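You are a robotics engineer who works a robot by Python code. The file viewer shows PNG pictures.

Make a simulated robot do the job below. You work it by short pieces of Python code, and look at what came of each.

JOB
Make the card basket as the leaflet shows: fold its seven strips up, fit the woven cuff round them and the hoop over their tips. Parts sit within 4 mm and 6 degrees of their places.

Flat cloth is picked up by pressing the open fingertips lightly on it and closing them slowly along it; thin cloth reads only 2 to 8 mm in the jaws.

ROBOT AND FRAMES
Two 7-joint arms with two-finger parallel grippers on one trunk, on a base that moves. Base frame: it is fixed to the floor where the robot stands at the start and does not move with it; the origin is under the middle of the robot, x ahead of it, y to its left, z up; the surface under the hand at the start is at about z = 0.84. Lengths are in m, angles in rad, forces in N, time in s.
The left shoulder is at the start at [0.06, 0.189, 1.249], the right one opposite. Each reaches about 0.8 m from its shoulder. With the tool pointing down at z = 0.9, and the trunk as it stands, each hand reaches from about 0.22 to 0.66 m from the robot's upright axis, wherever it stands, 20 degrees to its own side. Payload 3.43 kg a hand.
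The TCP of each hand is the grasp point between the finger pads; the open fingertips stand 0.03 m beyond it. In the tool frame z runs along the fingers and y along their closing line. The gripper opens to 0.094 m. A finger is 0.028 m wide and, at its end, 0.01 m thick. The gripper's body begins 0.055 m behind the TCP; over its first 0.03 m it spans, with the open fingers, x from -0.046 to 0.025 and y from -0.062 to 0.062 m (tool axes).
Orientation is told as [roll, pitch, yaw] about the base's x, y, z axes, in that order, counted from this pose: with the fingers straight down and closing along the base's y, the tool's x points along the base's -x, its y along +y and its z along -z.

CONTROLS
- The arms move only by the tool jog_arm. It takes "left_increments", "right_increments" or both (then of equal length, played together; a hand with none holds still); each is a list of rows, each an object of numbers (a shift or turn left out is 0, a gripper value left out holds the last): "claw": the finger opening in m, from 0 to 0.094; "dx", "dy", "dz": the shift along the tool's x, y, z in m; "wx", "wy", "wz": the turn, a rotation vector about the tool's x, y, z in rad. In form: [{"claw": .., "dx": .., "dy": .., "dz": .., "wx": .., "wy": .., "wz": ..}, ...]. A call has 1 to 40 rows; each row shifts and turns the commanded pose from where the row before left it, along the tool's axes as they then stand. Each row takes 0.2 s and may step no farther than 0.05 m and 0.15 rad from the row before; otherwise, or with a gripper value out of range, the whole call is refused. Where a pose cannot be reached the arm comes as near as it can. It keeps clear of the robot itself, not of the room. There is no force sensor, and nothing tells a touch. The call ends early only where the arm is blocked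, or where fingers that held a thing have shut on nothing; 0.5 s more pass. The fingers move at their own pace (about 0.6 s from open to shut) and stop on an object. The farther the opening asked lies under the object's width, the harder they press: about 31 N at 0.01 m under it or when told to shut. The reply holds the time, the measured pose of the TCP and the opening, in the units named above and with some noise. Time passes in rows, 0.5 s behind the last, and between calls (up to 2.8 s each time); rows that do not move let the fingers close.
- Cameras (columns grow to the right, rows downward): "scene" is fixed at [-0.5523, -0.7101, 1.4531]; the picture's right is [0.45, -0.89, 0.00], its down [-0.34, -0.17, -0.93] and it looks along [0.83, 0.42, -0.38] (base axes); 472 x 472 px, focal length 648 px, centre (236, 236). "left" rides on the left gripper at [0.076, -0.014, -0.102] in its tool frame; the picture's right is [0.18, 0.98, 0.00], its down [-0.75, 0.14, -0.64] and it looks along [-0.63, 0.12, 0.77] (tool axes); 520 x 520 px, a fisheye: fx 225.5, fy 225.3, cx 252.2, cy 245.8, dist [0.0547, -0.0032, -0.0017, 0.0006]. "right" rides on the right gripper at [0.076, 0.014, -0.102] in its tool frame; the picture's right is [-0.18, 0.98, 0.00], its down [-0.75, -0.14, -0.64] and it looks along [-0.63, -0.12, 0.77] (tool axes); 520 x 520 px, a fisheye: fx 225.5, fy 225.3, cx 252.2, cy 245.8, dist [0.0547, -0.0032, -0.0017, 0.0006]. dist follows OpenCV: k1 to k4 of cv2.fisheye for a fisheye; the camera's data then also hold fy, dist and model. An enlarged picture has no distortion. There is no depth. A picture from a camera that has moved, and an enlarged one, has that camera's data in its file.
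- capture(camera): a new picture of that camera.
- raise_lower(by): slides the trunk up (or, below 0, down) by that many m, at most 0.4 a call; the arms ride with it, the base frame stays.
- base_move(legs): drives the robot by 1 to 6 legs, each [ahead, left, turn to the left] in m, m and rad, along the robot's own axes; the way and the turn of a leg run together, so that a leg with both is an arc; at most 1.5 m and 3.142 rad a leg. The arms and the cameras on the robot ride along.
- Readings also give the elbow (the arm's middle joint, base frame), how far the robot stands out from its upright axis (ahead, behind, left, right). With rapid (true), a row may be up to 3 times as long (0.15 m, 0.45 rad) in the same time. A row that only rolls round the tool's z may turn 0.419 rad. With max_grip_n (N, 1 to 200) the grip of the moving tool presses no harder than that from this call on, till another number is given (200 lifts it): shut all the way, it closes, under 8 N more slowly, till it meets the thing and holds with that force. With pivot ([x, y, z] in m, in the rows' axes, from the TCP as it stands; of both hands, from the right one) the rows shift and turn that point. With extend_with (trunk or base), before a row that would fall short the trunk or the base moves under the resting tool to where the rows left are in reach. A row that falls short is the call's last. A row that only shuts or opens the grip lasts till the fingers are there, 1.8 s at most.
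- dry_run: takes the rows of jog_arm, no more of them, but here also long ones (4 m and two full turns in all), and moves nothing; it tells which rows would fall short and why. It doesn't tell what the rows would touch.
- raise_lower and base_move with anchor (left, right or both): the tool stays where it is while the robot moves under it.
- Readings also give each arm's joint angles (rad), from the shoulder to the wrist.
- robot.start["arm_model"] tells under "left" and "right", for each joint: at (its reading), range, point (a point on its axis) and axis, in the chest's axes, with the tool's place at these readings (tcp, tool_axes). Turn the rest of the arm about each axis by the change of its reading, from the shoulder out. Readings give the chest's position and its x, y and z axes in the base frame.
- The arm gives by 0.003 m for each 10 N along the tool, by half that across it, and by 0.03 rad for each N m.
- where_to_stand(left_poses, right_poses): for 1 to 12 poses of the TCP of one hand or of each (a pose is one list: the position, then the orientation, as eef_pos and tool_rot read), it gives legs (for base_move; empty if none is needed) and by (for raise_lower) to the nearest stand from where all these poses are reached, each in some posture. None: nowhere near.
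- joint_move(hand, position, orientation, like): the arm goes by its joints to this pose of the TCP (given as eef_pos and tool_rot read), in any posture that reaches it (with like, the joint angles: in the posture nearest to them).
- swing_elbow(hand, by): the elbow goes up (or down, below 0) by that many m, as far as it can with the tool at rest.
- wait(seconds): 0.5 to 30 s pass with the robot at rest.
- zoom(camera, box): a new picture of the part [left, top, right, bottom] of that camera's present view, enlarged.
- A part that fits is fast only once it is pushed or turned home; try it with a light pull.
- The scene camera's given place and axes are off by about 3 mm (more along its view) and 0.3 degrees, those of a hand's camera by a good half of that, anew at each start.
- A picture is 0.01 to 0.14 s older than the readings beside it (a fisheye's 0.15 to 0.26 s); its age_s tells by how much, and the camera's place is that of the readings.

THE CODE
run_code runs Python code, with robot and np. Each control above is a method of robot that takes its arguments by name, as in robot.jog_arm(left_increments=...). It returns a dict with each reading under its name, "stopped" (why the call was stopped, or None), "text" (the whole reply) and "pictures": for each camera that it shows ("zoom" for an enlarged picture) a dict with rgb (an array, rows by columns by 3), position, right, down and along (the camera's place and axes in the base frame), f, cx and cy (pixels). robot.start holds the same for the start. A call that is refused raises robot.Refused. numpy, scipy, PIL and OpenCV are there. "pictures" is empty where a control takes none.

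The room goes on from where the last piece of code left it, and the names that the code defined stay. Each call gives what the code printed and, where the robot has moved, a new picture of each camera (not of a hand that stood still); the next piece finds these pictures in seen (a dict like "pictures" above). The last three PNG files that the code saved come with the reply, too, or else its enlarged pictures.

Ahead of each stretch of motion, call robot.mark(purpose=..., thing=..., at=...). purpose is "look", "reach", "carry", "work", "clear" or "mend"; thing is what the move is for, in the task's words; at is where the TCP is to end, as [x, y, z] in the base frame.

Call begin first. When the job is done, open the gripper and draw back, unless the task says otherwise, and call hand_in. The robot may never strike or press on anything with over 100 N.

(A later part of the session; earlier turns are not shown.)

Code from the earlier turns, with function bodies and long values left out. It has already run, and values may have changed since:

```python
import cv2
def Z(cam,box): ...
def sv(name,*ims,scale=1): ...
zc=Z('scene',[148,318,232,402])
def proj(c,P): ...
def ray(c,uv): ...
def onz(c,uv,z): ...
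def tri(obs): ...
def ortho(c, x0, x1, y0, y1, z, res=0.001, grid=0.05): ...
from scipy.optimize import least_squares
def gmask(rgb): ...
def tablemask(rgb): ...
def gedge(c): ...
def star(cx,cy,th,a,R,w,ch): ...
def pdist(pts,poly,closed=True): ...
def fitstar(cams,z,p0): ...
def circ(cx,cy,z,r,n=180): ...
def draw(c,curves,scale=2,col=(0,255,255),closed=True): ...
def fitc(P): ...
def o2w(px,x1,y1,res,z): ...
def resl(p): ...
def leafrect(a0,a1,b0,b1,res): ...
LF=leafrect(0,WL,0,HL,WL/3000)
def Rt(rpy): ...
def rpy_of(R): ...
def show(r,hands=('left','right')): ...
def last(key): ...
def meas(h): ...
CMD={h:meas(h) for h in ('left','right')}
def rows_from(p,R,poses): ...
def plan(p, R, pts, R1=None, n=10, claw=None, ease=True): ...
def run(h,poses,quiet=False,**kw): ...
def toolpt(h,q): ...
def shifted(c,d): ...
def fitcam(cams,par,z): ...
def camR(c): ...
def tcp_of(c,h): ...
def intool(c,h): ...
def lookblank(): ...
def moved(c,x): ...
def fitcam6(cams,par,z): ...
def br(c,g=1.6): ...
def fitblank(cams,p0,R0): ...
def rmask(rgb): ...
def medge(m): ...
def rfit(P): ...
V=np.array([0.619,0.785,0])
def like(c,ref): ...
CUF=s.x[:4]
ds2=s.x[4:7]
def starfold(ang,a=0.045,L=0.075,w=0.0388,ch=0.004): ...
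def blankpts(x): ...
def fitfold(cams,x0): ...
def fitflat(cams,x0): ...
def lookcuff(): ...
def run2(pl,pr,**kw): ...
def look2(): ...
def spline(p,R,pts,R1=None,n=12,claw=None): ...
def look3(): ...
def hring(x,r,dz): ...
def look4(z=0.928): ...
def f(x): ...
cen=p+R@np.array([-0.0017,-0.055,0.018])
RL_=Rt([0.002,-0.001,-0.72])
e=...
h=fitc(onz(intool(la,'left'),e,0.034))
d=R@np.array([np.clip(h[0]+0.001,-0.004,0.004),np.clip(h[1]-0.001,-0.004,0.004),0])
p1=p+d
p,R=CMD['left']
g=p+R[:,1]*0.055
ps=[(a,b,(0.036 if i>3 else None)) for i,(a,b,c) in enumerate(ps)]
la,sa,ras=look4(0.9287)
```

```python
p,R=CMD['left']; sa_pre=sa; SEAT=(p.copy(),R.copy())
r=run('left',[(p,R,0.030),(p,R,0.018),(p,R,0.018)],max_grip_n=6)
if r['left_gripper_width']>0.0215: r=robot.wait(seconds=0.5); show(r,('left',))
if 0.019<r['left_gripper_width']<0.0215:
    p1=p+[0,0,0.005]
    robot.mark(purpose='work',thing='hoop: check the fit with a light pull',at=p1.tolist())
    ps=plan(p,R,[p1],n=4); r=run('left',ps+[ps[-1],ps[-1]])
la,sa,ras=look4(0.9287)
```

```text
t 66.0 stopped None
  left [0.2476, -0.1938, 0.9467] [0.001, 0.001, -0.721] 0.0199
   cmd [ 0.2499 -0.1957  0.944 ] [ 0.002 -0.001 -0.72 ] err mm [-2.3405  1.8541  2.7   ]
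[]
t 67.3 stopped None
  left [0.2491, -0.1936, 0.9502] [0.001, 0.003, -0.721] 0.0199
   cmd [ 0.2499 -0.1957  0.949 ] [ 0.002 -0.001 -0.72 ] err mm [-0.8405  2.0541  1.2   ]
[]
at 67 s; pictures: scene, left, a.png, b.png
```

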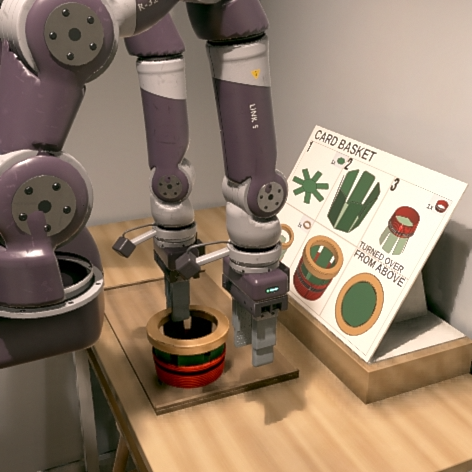

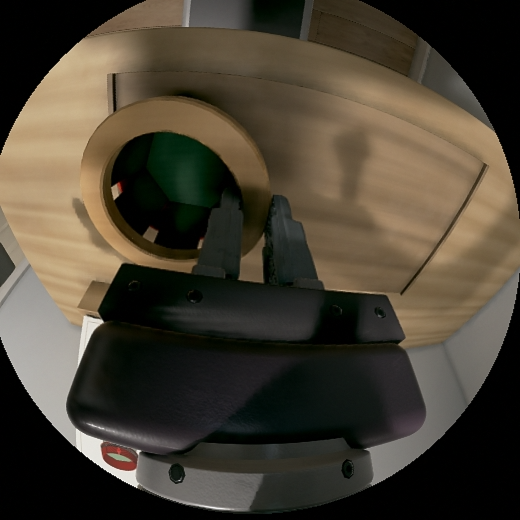

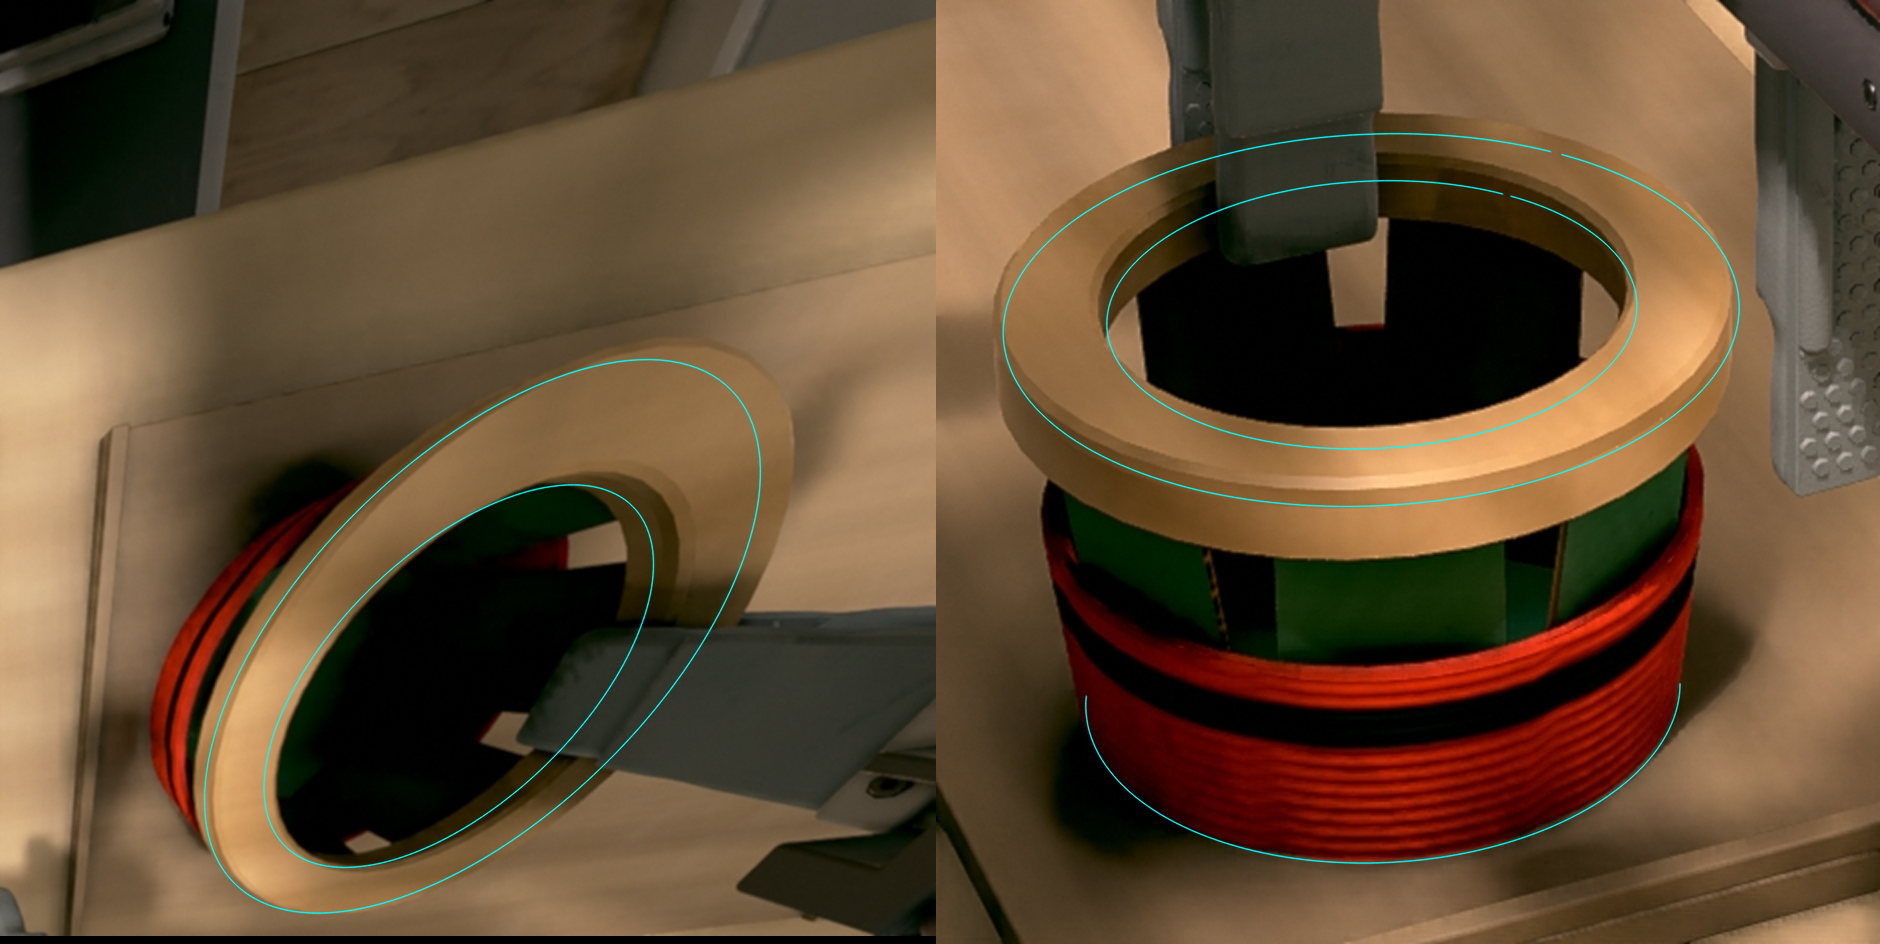

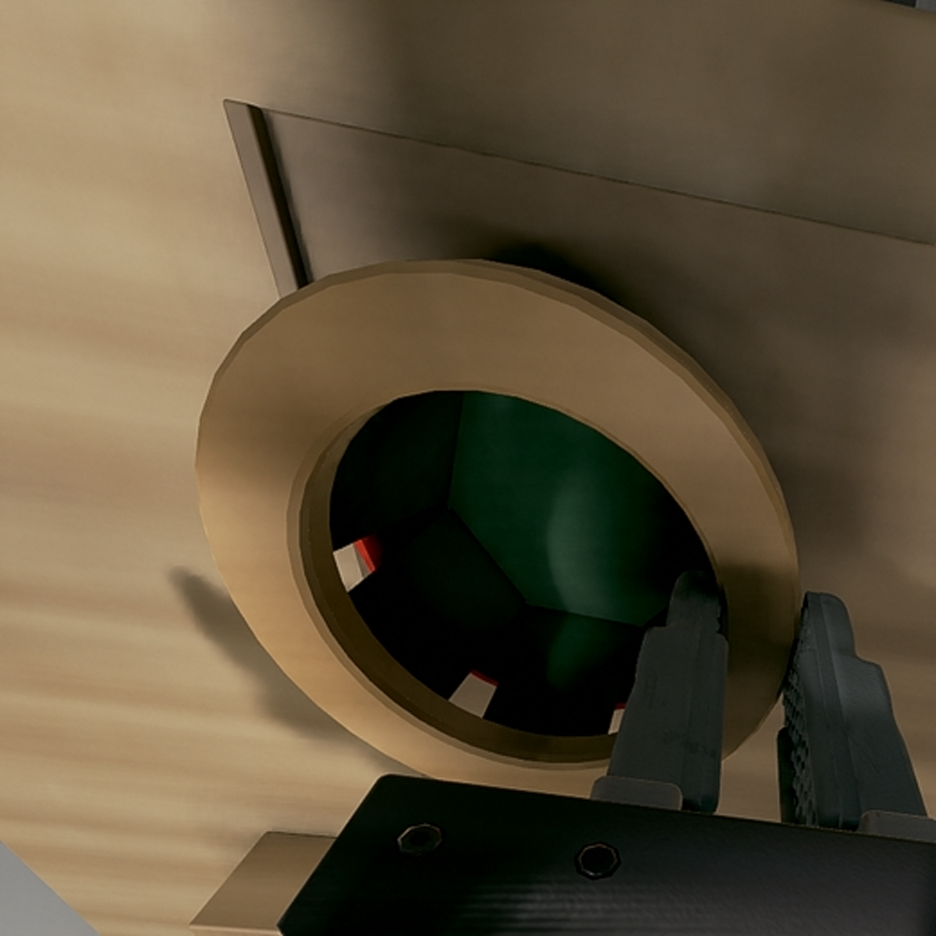

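```python
def gam(a,g=0.6): return (255*(a/255.)**g).astype(np.uint8)
z1=shifted(Z('scene',[150,335,195,395]),ds2); z2=shifted(Z('scene',[183,333,233,393]),ds2)
sv('a.png',gam(z1['rgb']),gam(z2['rgb']),scale=2)
sv('b.png',LF[240:410,2720:2940],LF[1190:1350,800:1010],scale=4)
def unroll(c,cx,cy):
    A,H=np.meshgrid(np.radians(np.arange(130,295,0.1)),np.arange(0.892,0.845,-0.0001)); Rr=0.0542+(H-0.8483)/0.0407*0.0055
    uv=(proj(c,np.stack([cx+Rr*np.cos(A),cy+Rr*np.sin(A),H],-1))-0.5).astype(np.float32)
    return cv2.remap(c['rgb'],uv[...,0],uv[...,1],cv2.INTER_CUBIC)
sv('c.png',gam(unroll(shifted(zc,ds2),CUF[0],CUF[1])))
```

```text
at 67 s; pictures: a.png, b.png, c.png
```

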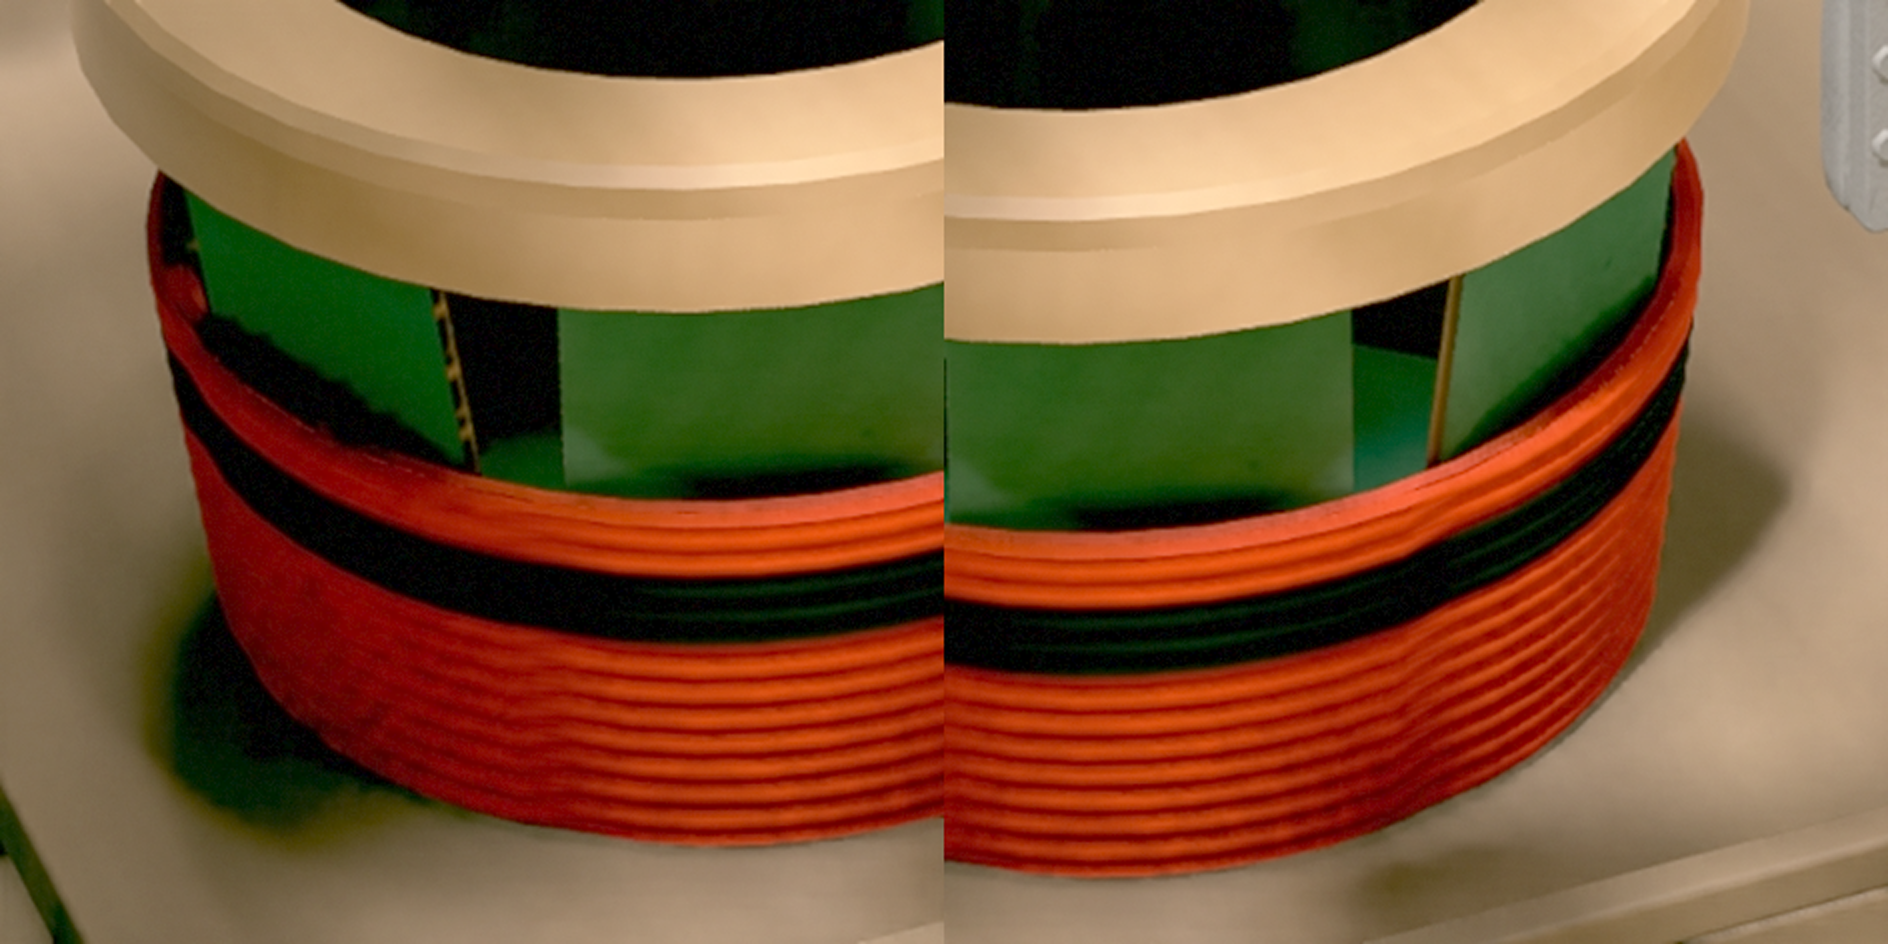

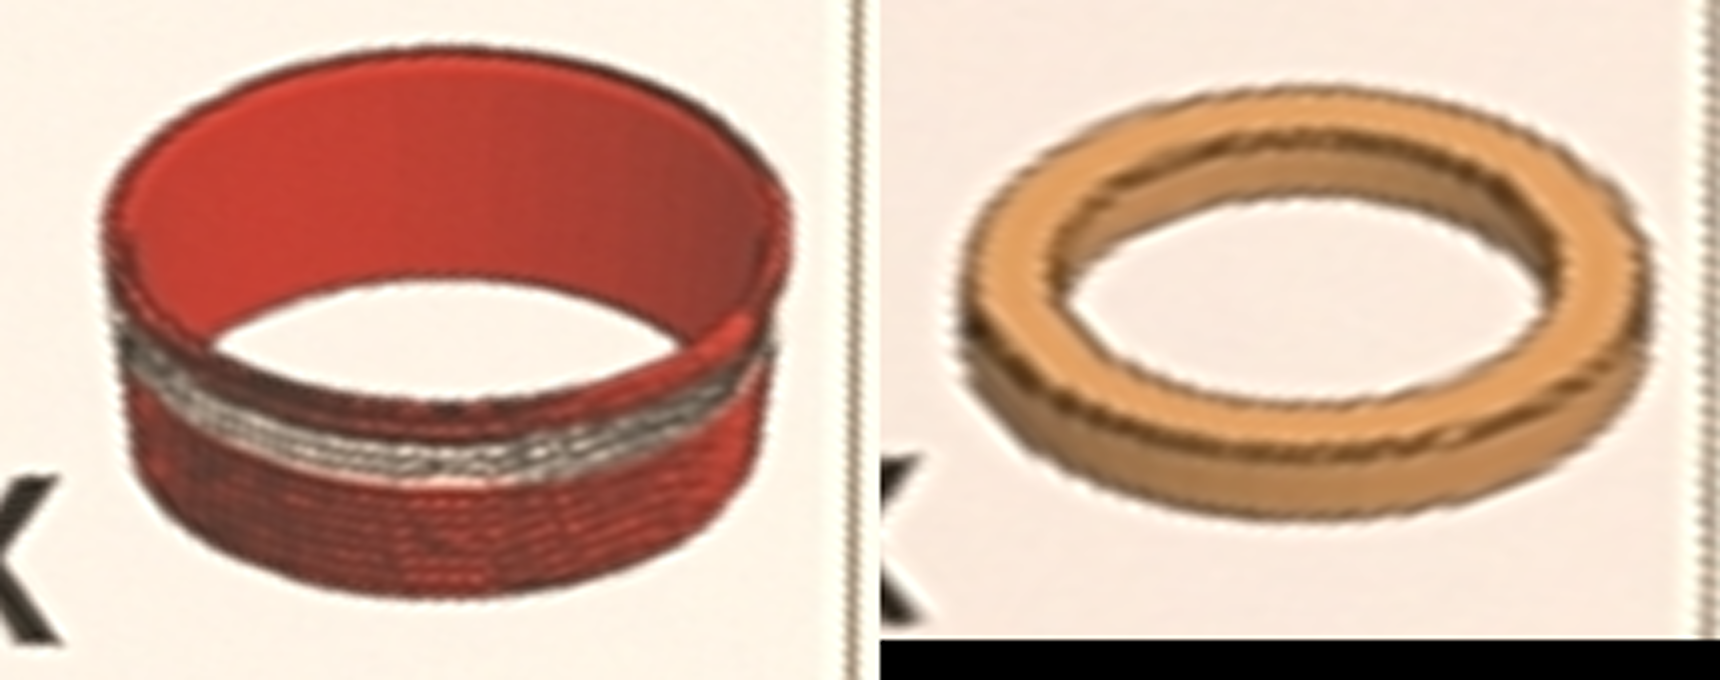

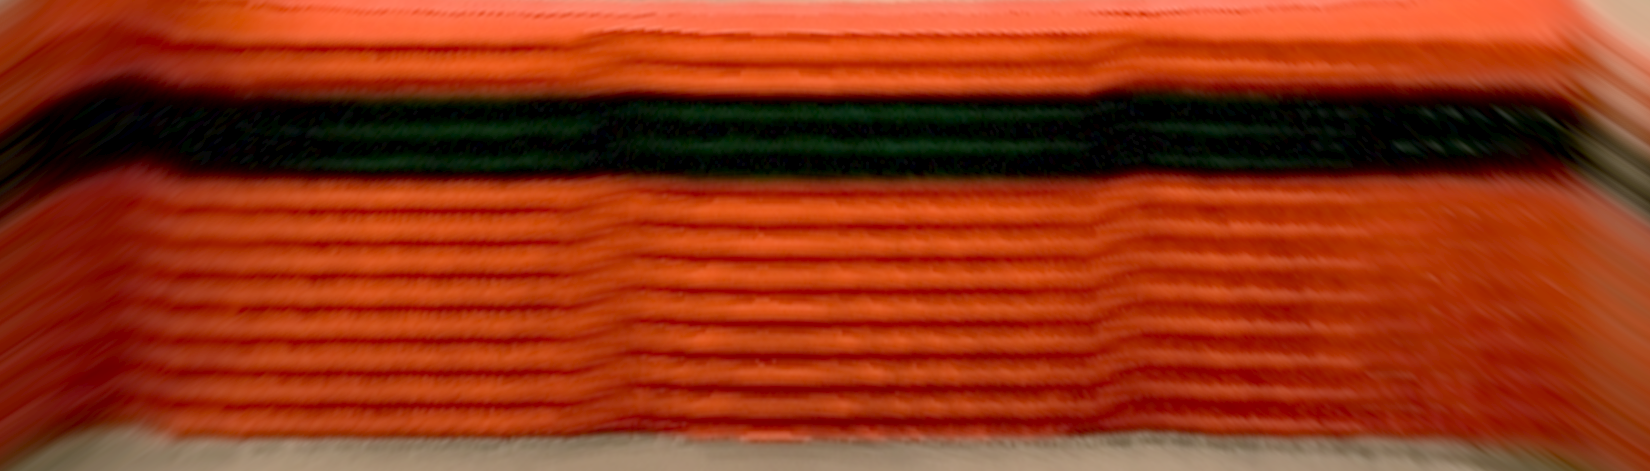

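```python
p,R=CMD['left']; p1=SEAT[0]+[0,0,-0.0008]
robot.mark(purpose='work',thing='hoop: press home on the tips',at=p1.tolist())
ps=plan(p,R,[p1],n=5); r=run('left',ps+[ps[-1]])
la,sa,ras=look4(0.9287)
sv('b.png',sa_pre,sa,scale=2)
```

```text
t 68.6 stopped None
  left [0.2498, -0.1948, 0.9465] [-0.001, 0.001, -0.721] 0.0199
   cmd [ 0.2499 -0.1957  0.9432] [ 0.002 -0.001 -0.72 ] err mm [-0.1405  0.8541  3.3   ]
[]
at 69 s; pictures: scene, left, a.png, b.png
```

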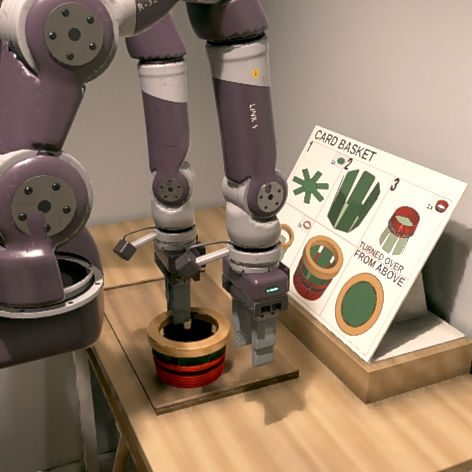

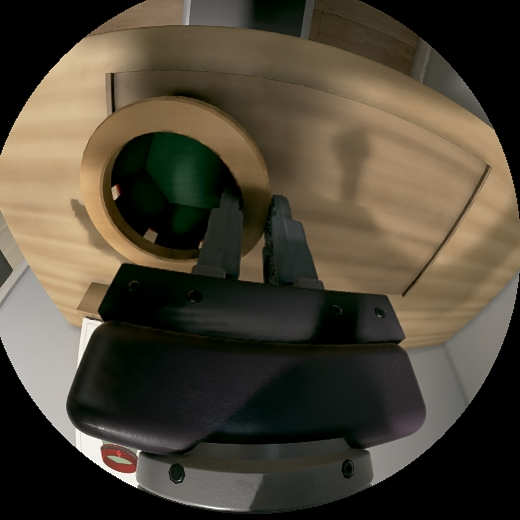

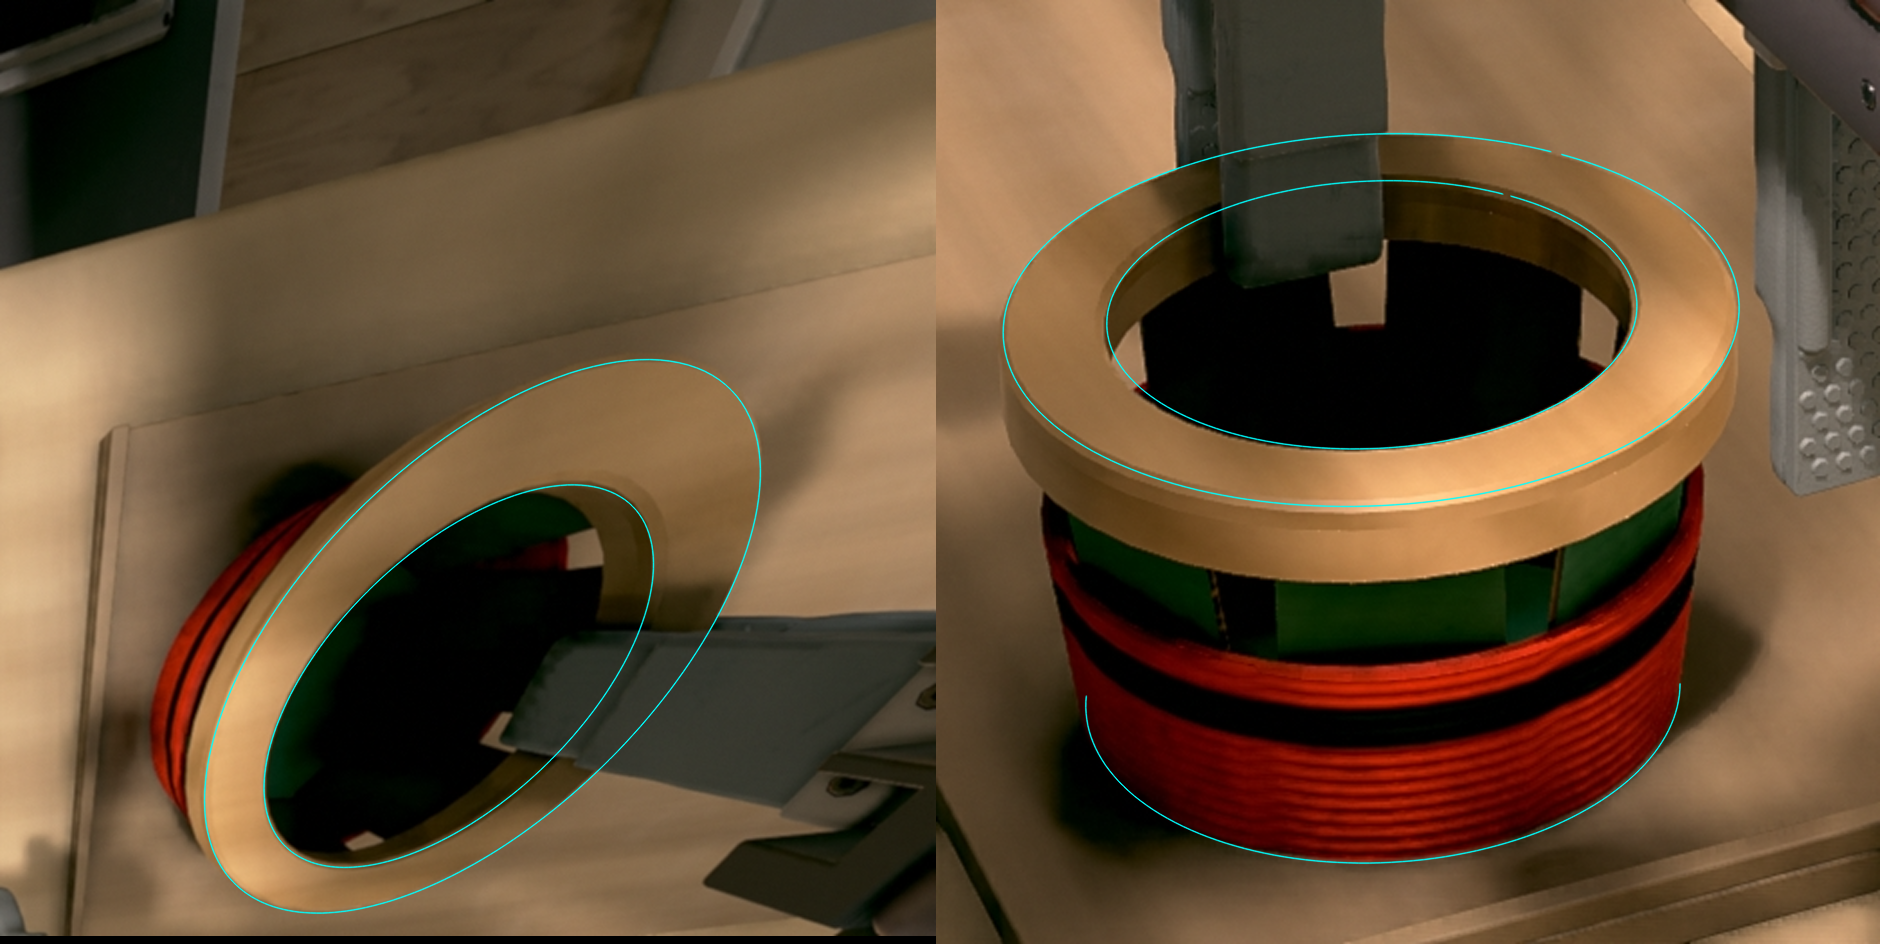

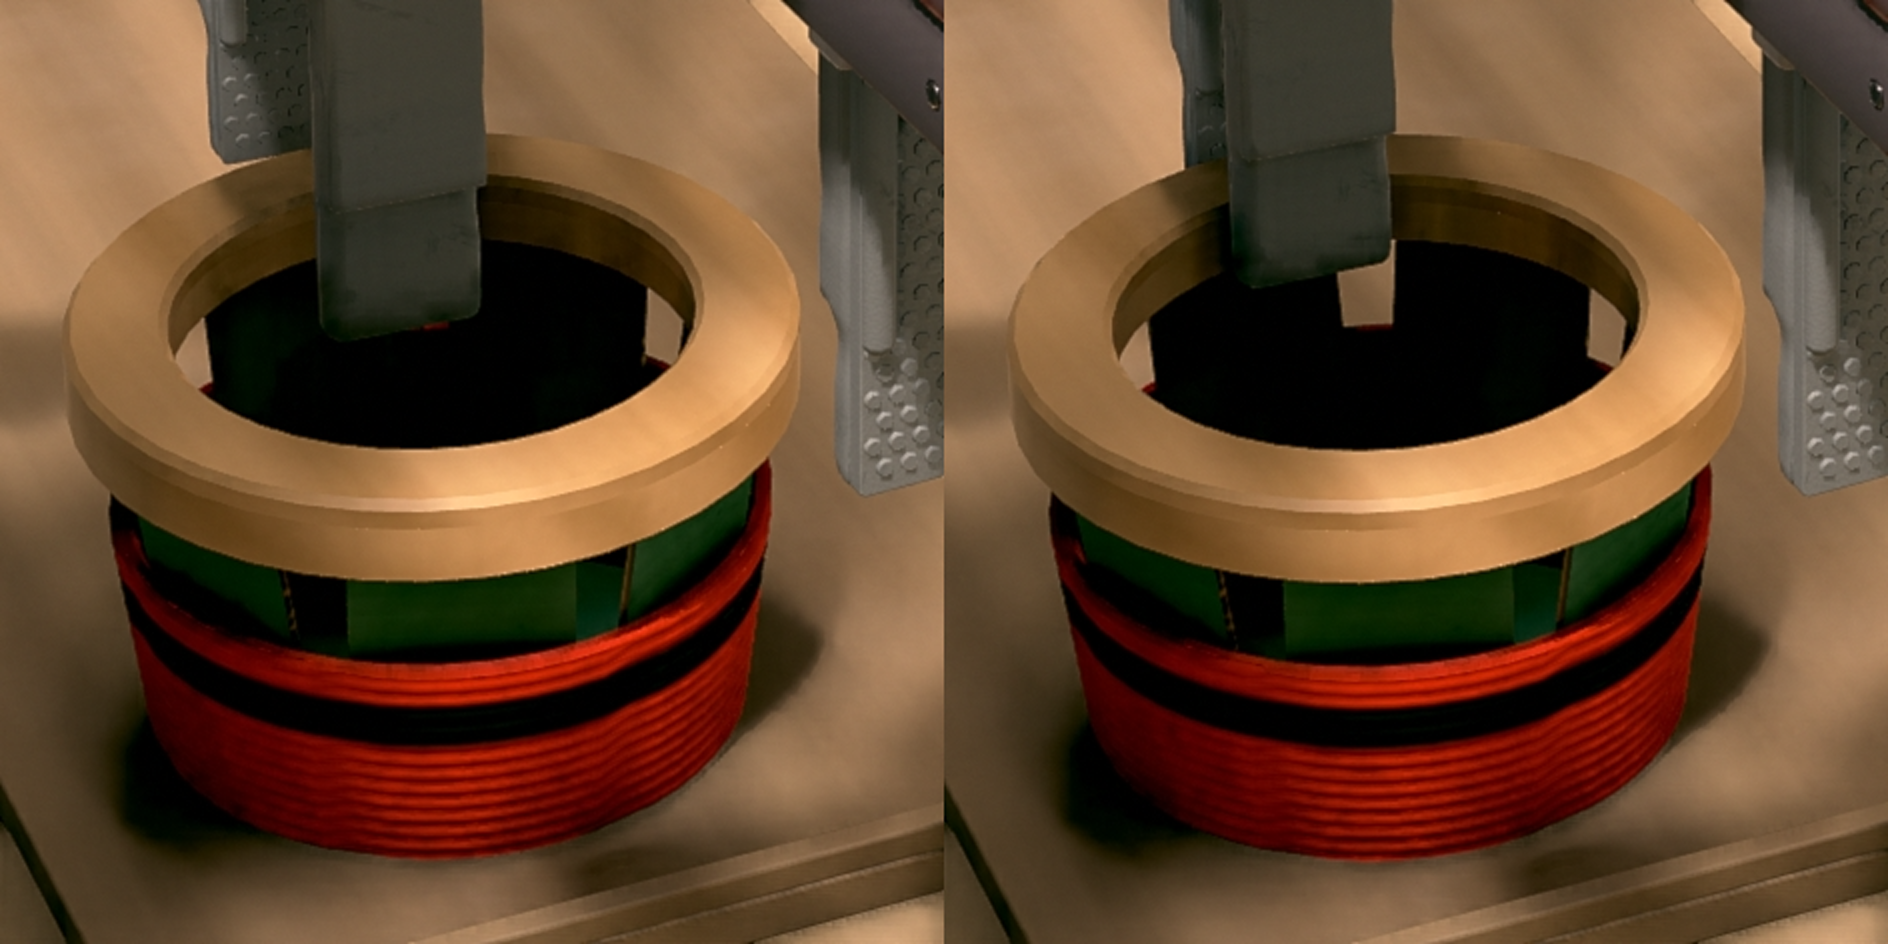

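```python
p,R=CMD['left']; q,Q=CMD['right']; e=p+0.06*V+[0,0,0.10]
robot.mark(purpose='clear',thing='finished card basket',at=e.tolist())
pl=[(p,R,0.04)]+spline(p,R,[p+[0,0,0.03],e],n=10); pl=[(a,b,0.094 if i>3 else 0.04) for i,(a,b,c) in enumerate(pl)]
pr=[(q,Q,None)]+plan(q,Q,[q+[0,0,0.045]],n=10,claw=0.094)
r=run2(pl+[pl[-1]],pr)
s1=shifted(Z('scene',[140,292,246,398]),ds2)
r=robot.wait(seconds=1.5); show(r)
sa=shifted(Z('scene',[140,292,246,398]),ds2)
def aim(h):
    uv=proj(robot.capture(camera=h)['pictures'][h],np.vstack([circ(CUF[0],CUF[1],0.93,0.07),circ(CUF[0],CUF[1],0.85,0.06)])); return Z(h,[*np.clip(uv.min(0)-5,0,520),*np.clip(uv.max(0)+5,0,520)])
la=aim('left'); ra=aim('right')
sv('a.png',gam(la['rgb']),gam(ra['rgb']),scale=1.8); sv('b.png',s1,sa,scale=2)
```

```text
t 72.2 stopped None
  left [0.2858, -0.1463, 1.0443] [-0.001, 0.001, -0.721] 0.0942
  right [0.1335, -0.3843, 1.0417] [0.0, 0.004, -0.643] 0.0937
   cmd left [ 0.2871 -0.1486  1.0432] [ 0.002 -0.001 -0.72 ]
   cmd right [ 0.135 -0.385  1.04 ] [ 0.     0.    -0.643]
[]
t 73.7 stopped None
  left [0.2858, -0.1463, 1.0443] [-0.001, 0.001, -0.721] 0.0942
  right [0.1335, -0.3843, 1.0417] [0.002, 0.004, -0.643] 0.0937
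at 74 s; pictures: scene, right, left, a.png, b.png
```

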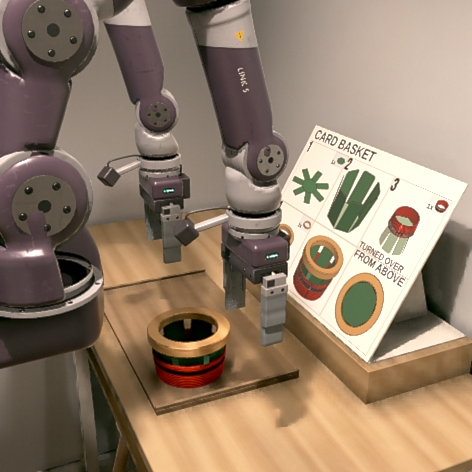

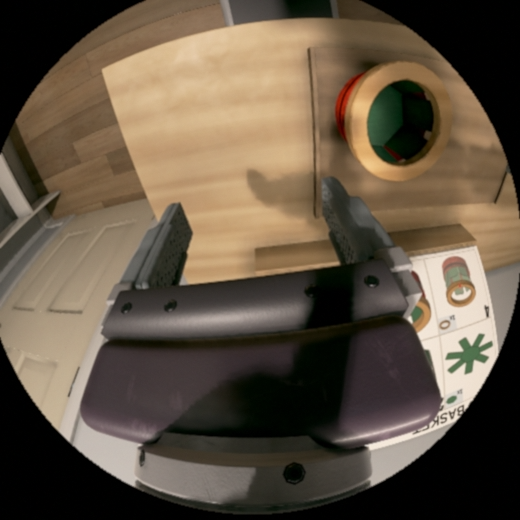

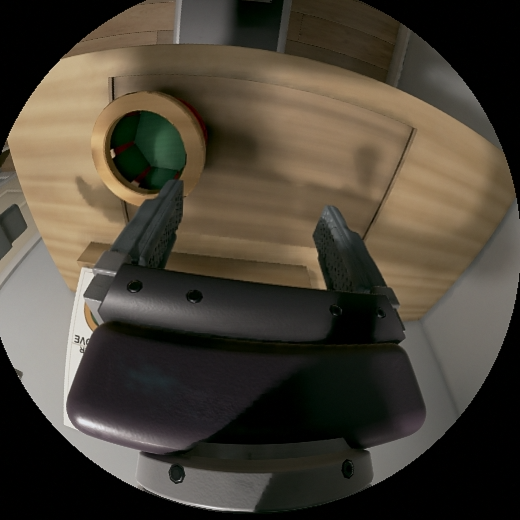

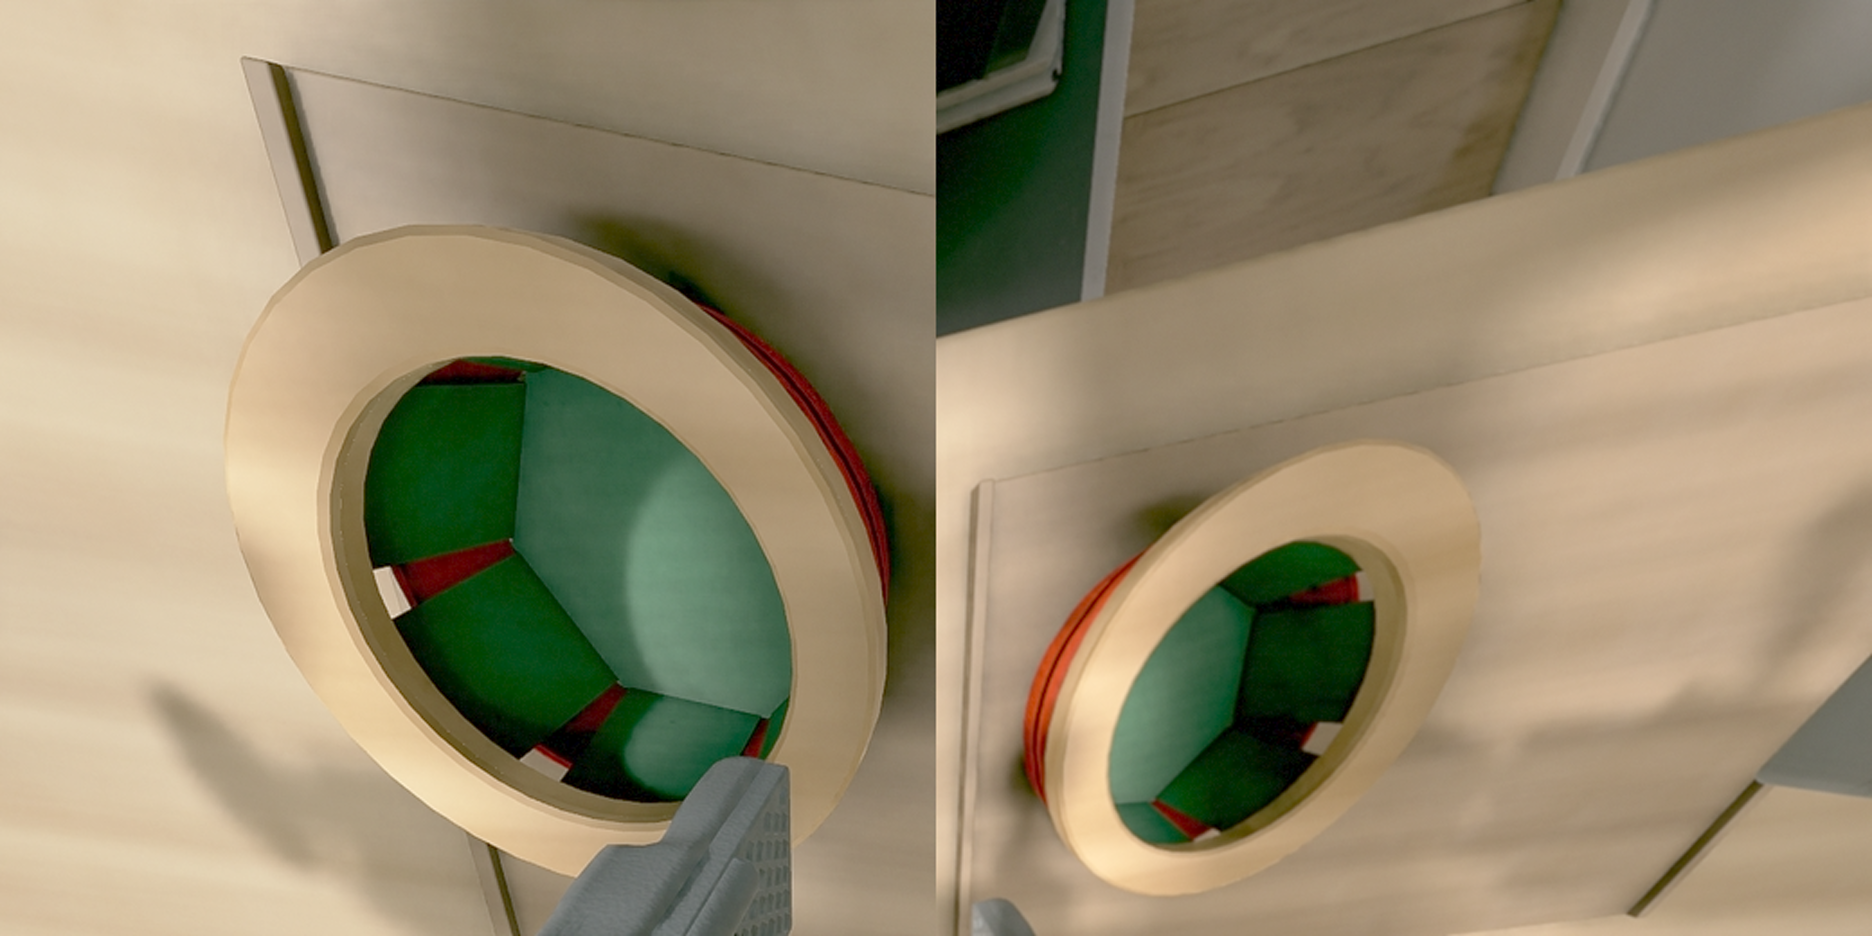

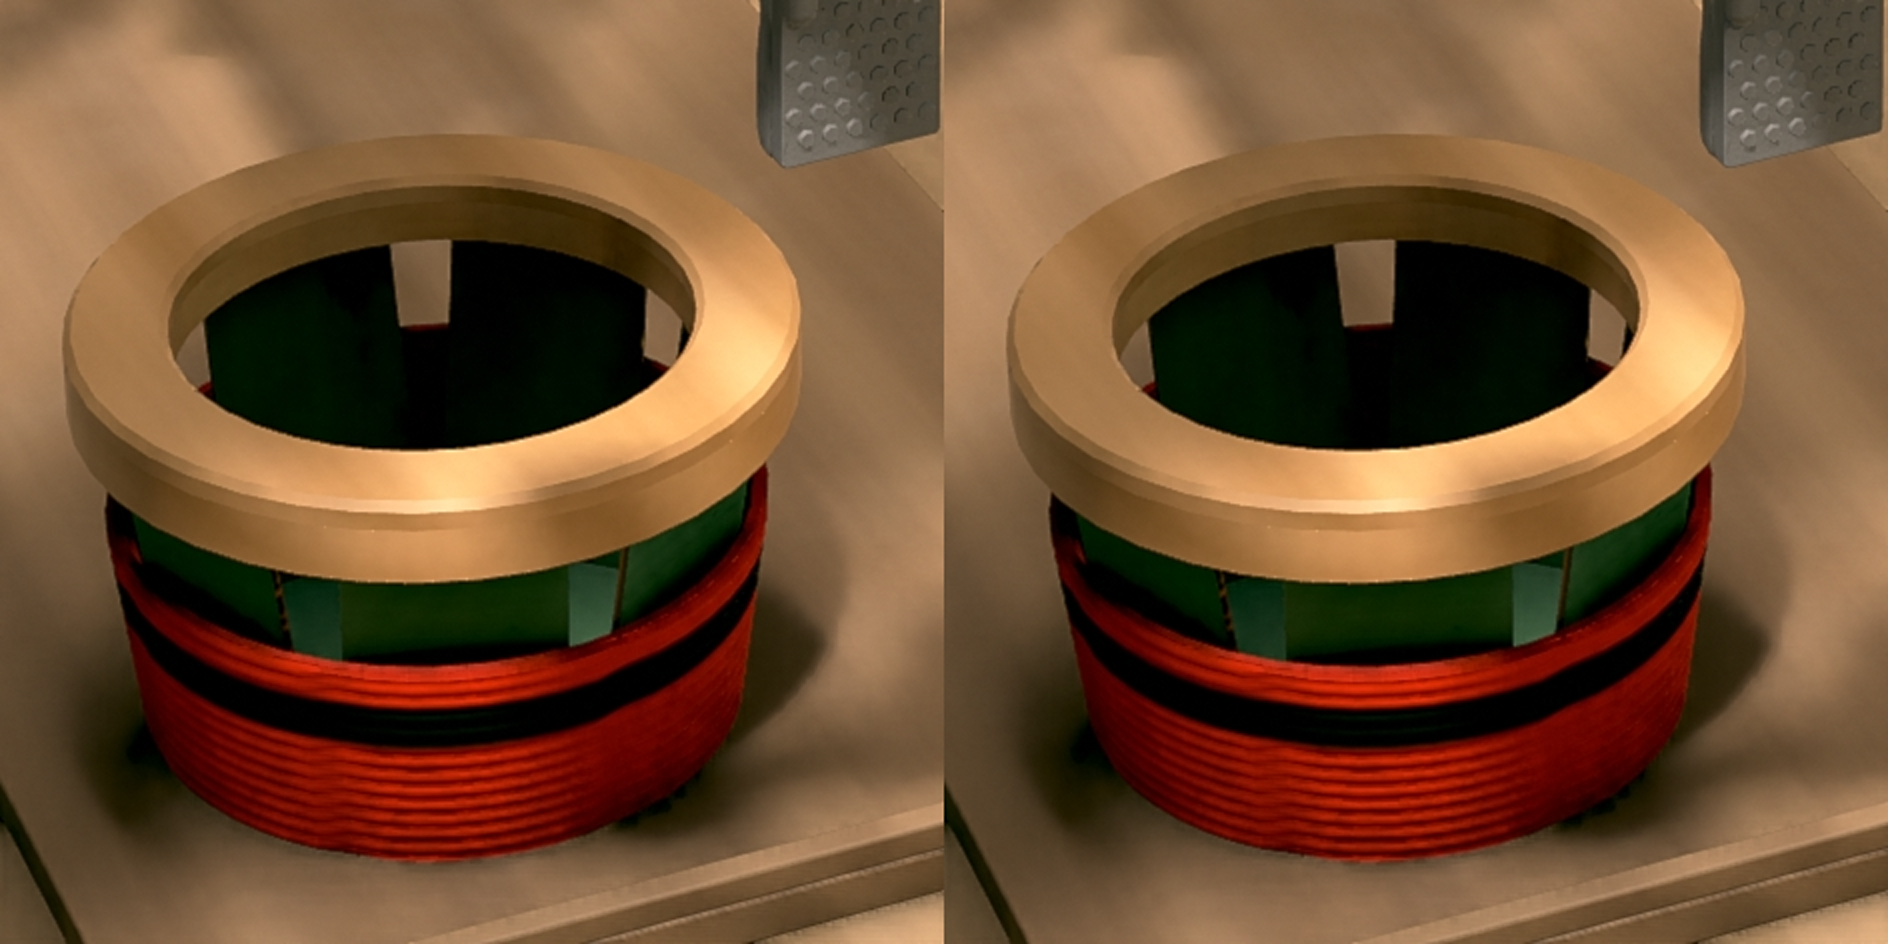

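```python
fv=np.array([(524,377),(512,543),(620,685),(766,717)])/1.8
lc=np.array([(392,568),(411,607),(537,748),(570,767)])/1.8
lo=np.array([(224,440),(272,297),(445,224),(262,610),(345,738),(480,845),(872,720)])/1.8; li=np.array([(331,500),(470,356),(792,680),(660,425),(450,745),(610,821)])/1.8
so=np.array([(63,335),(801,312),(425,514)])/2; st=np.array([(450,134),(425,501)])/2; si=np.array([(168,325),(697,310),(450,186)])/2
sc=np.array([(106,515),(768,490),(425,324)])/2; sbm=np.array([(440,861),(250,814),(630,821)])/2
def f(x):
    h=x[:5]; fl=x[5:9]; cu=x[9:11]; c=shifted(la,x[11:14])
    Vv=blankpts(np.r_[fl[:3],0,0,fl[3],np.zeros(7)])[6::7]
    return np.r_[(proj(c,Vv[[2,3,4,5]])-fv).ravel(),pdist(lc,proj(c,circ(*cu,0.889,0.0597))),pdist(lo,proj(c,hring(h,0.0652,-0.0014))),pdist(li,proj(c,hring(h,0.047,-0.0014))),
      pdist(so,proj(sa,hring(h,0.0652,-0.0014))),pdist(st,proj(sa,hring(h,0.0638,0))),pdist(si,proj(sa,hring(h,0.047,-0.0014))),pdist(sc,proj(sa,circ(*cu,0.889,0.0597))),pdist(sbm,proj(sa,circ(*cu,0.8483,0.0542))),x[11:14]/0.003]
s=least_squares(f,[0.2115,-0.2365,0.928,0,0,0.211,-0.236,0.8495,1.04,0.211,-0.236,0,0,0],x_scale=0.001,loss='soft_l1')
print('hoop',s.x[:5],'floor',s.x[5:9],'cuff',s.x[9:11],'cam',s.x[11:],np.abs(s.fun).max())
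```

```text
hoop [ 0.2108 -0.2367  0.9279 -0.013  -0.0109] floor [ 0.2113 -0.2395  0.845   1.0335] cuff [ 0.2116 -0.2361] cam [-0.002   0.0004 -0.0006] 5.865774167392185
at 74 s; pictures: none, as the robot has not moved
```

Request:
hand_in()

```text
Handed in.
```

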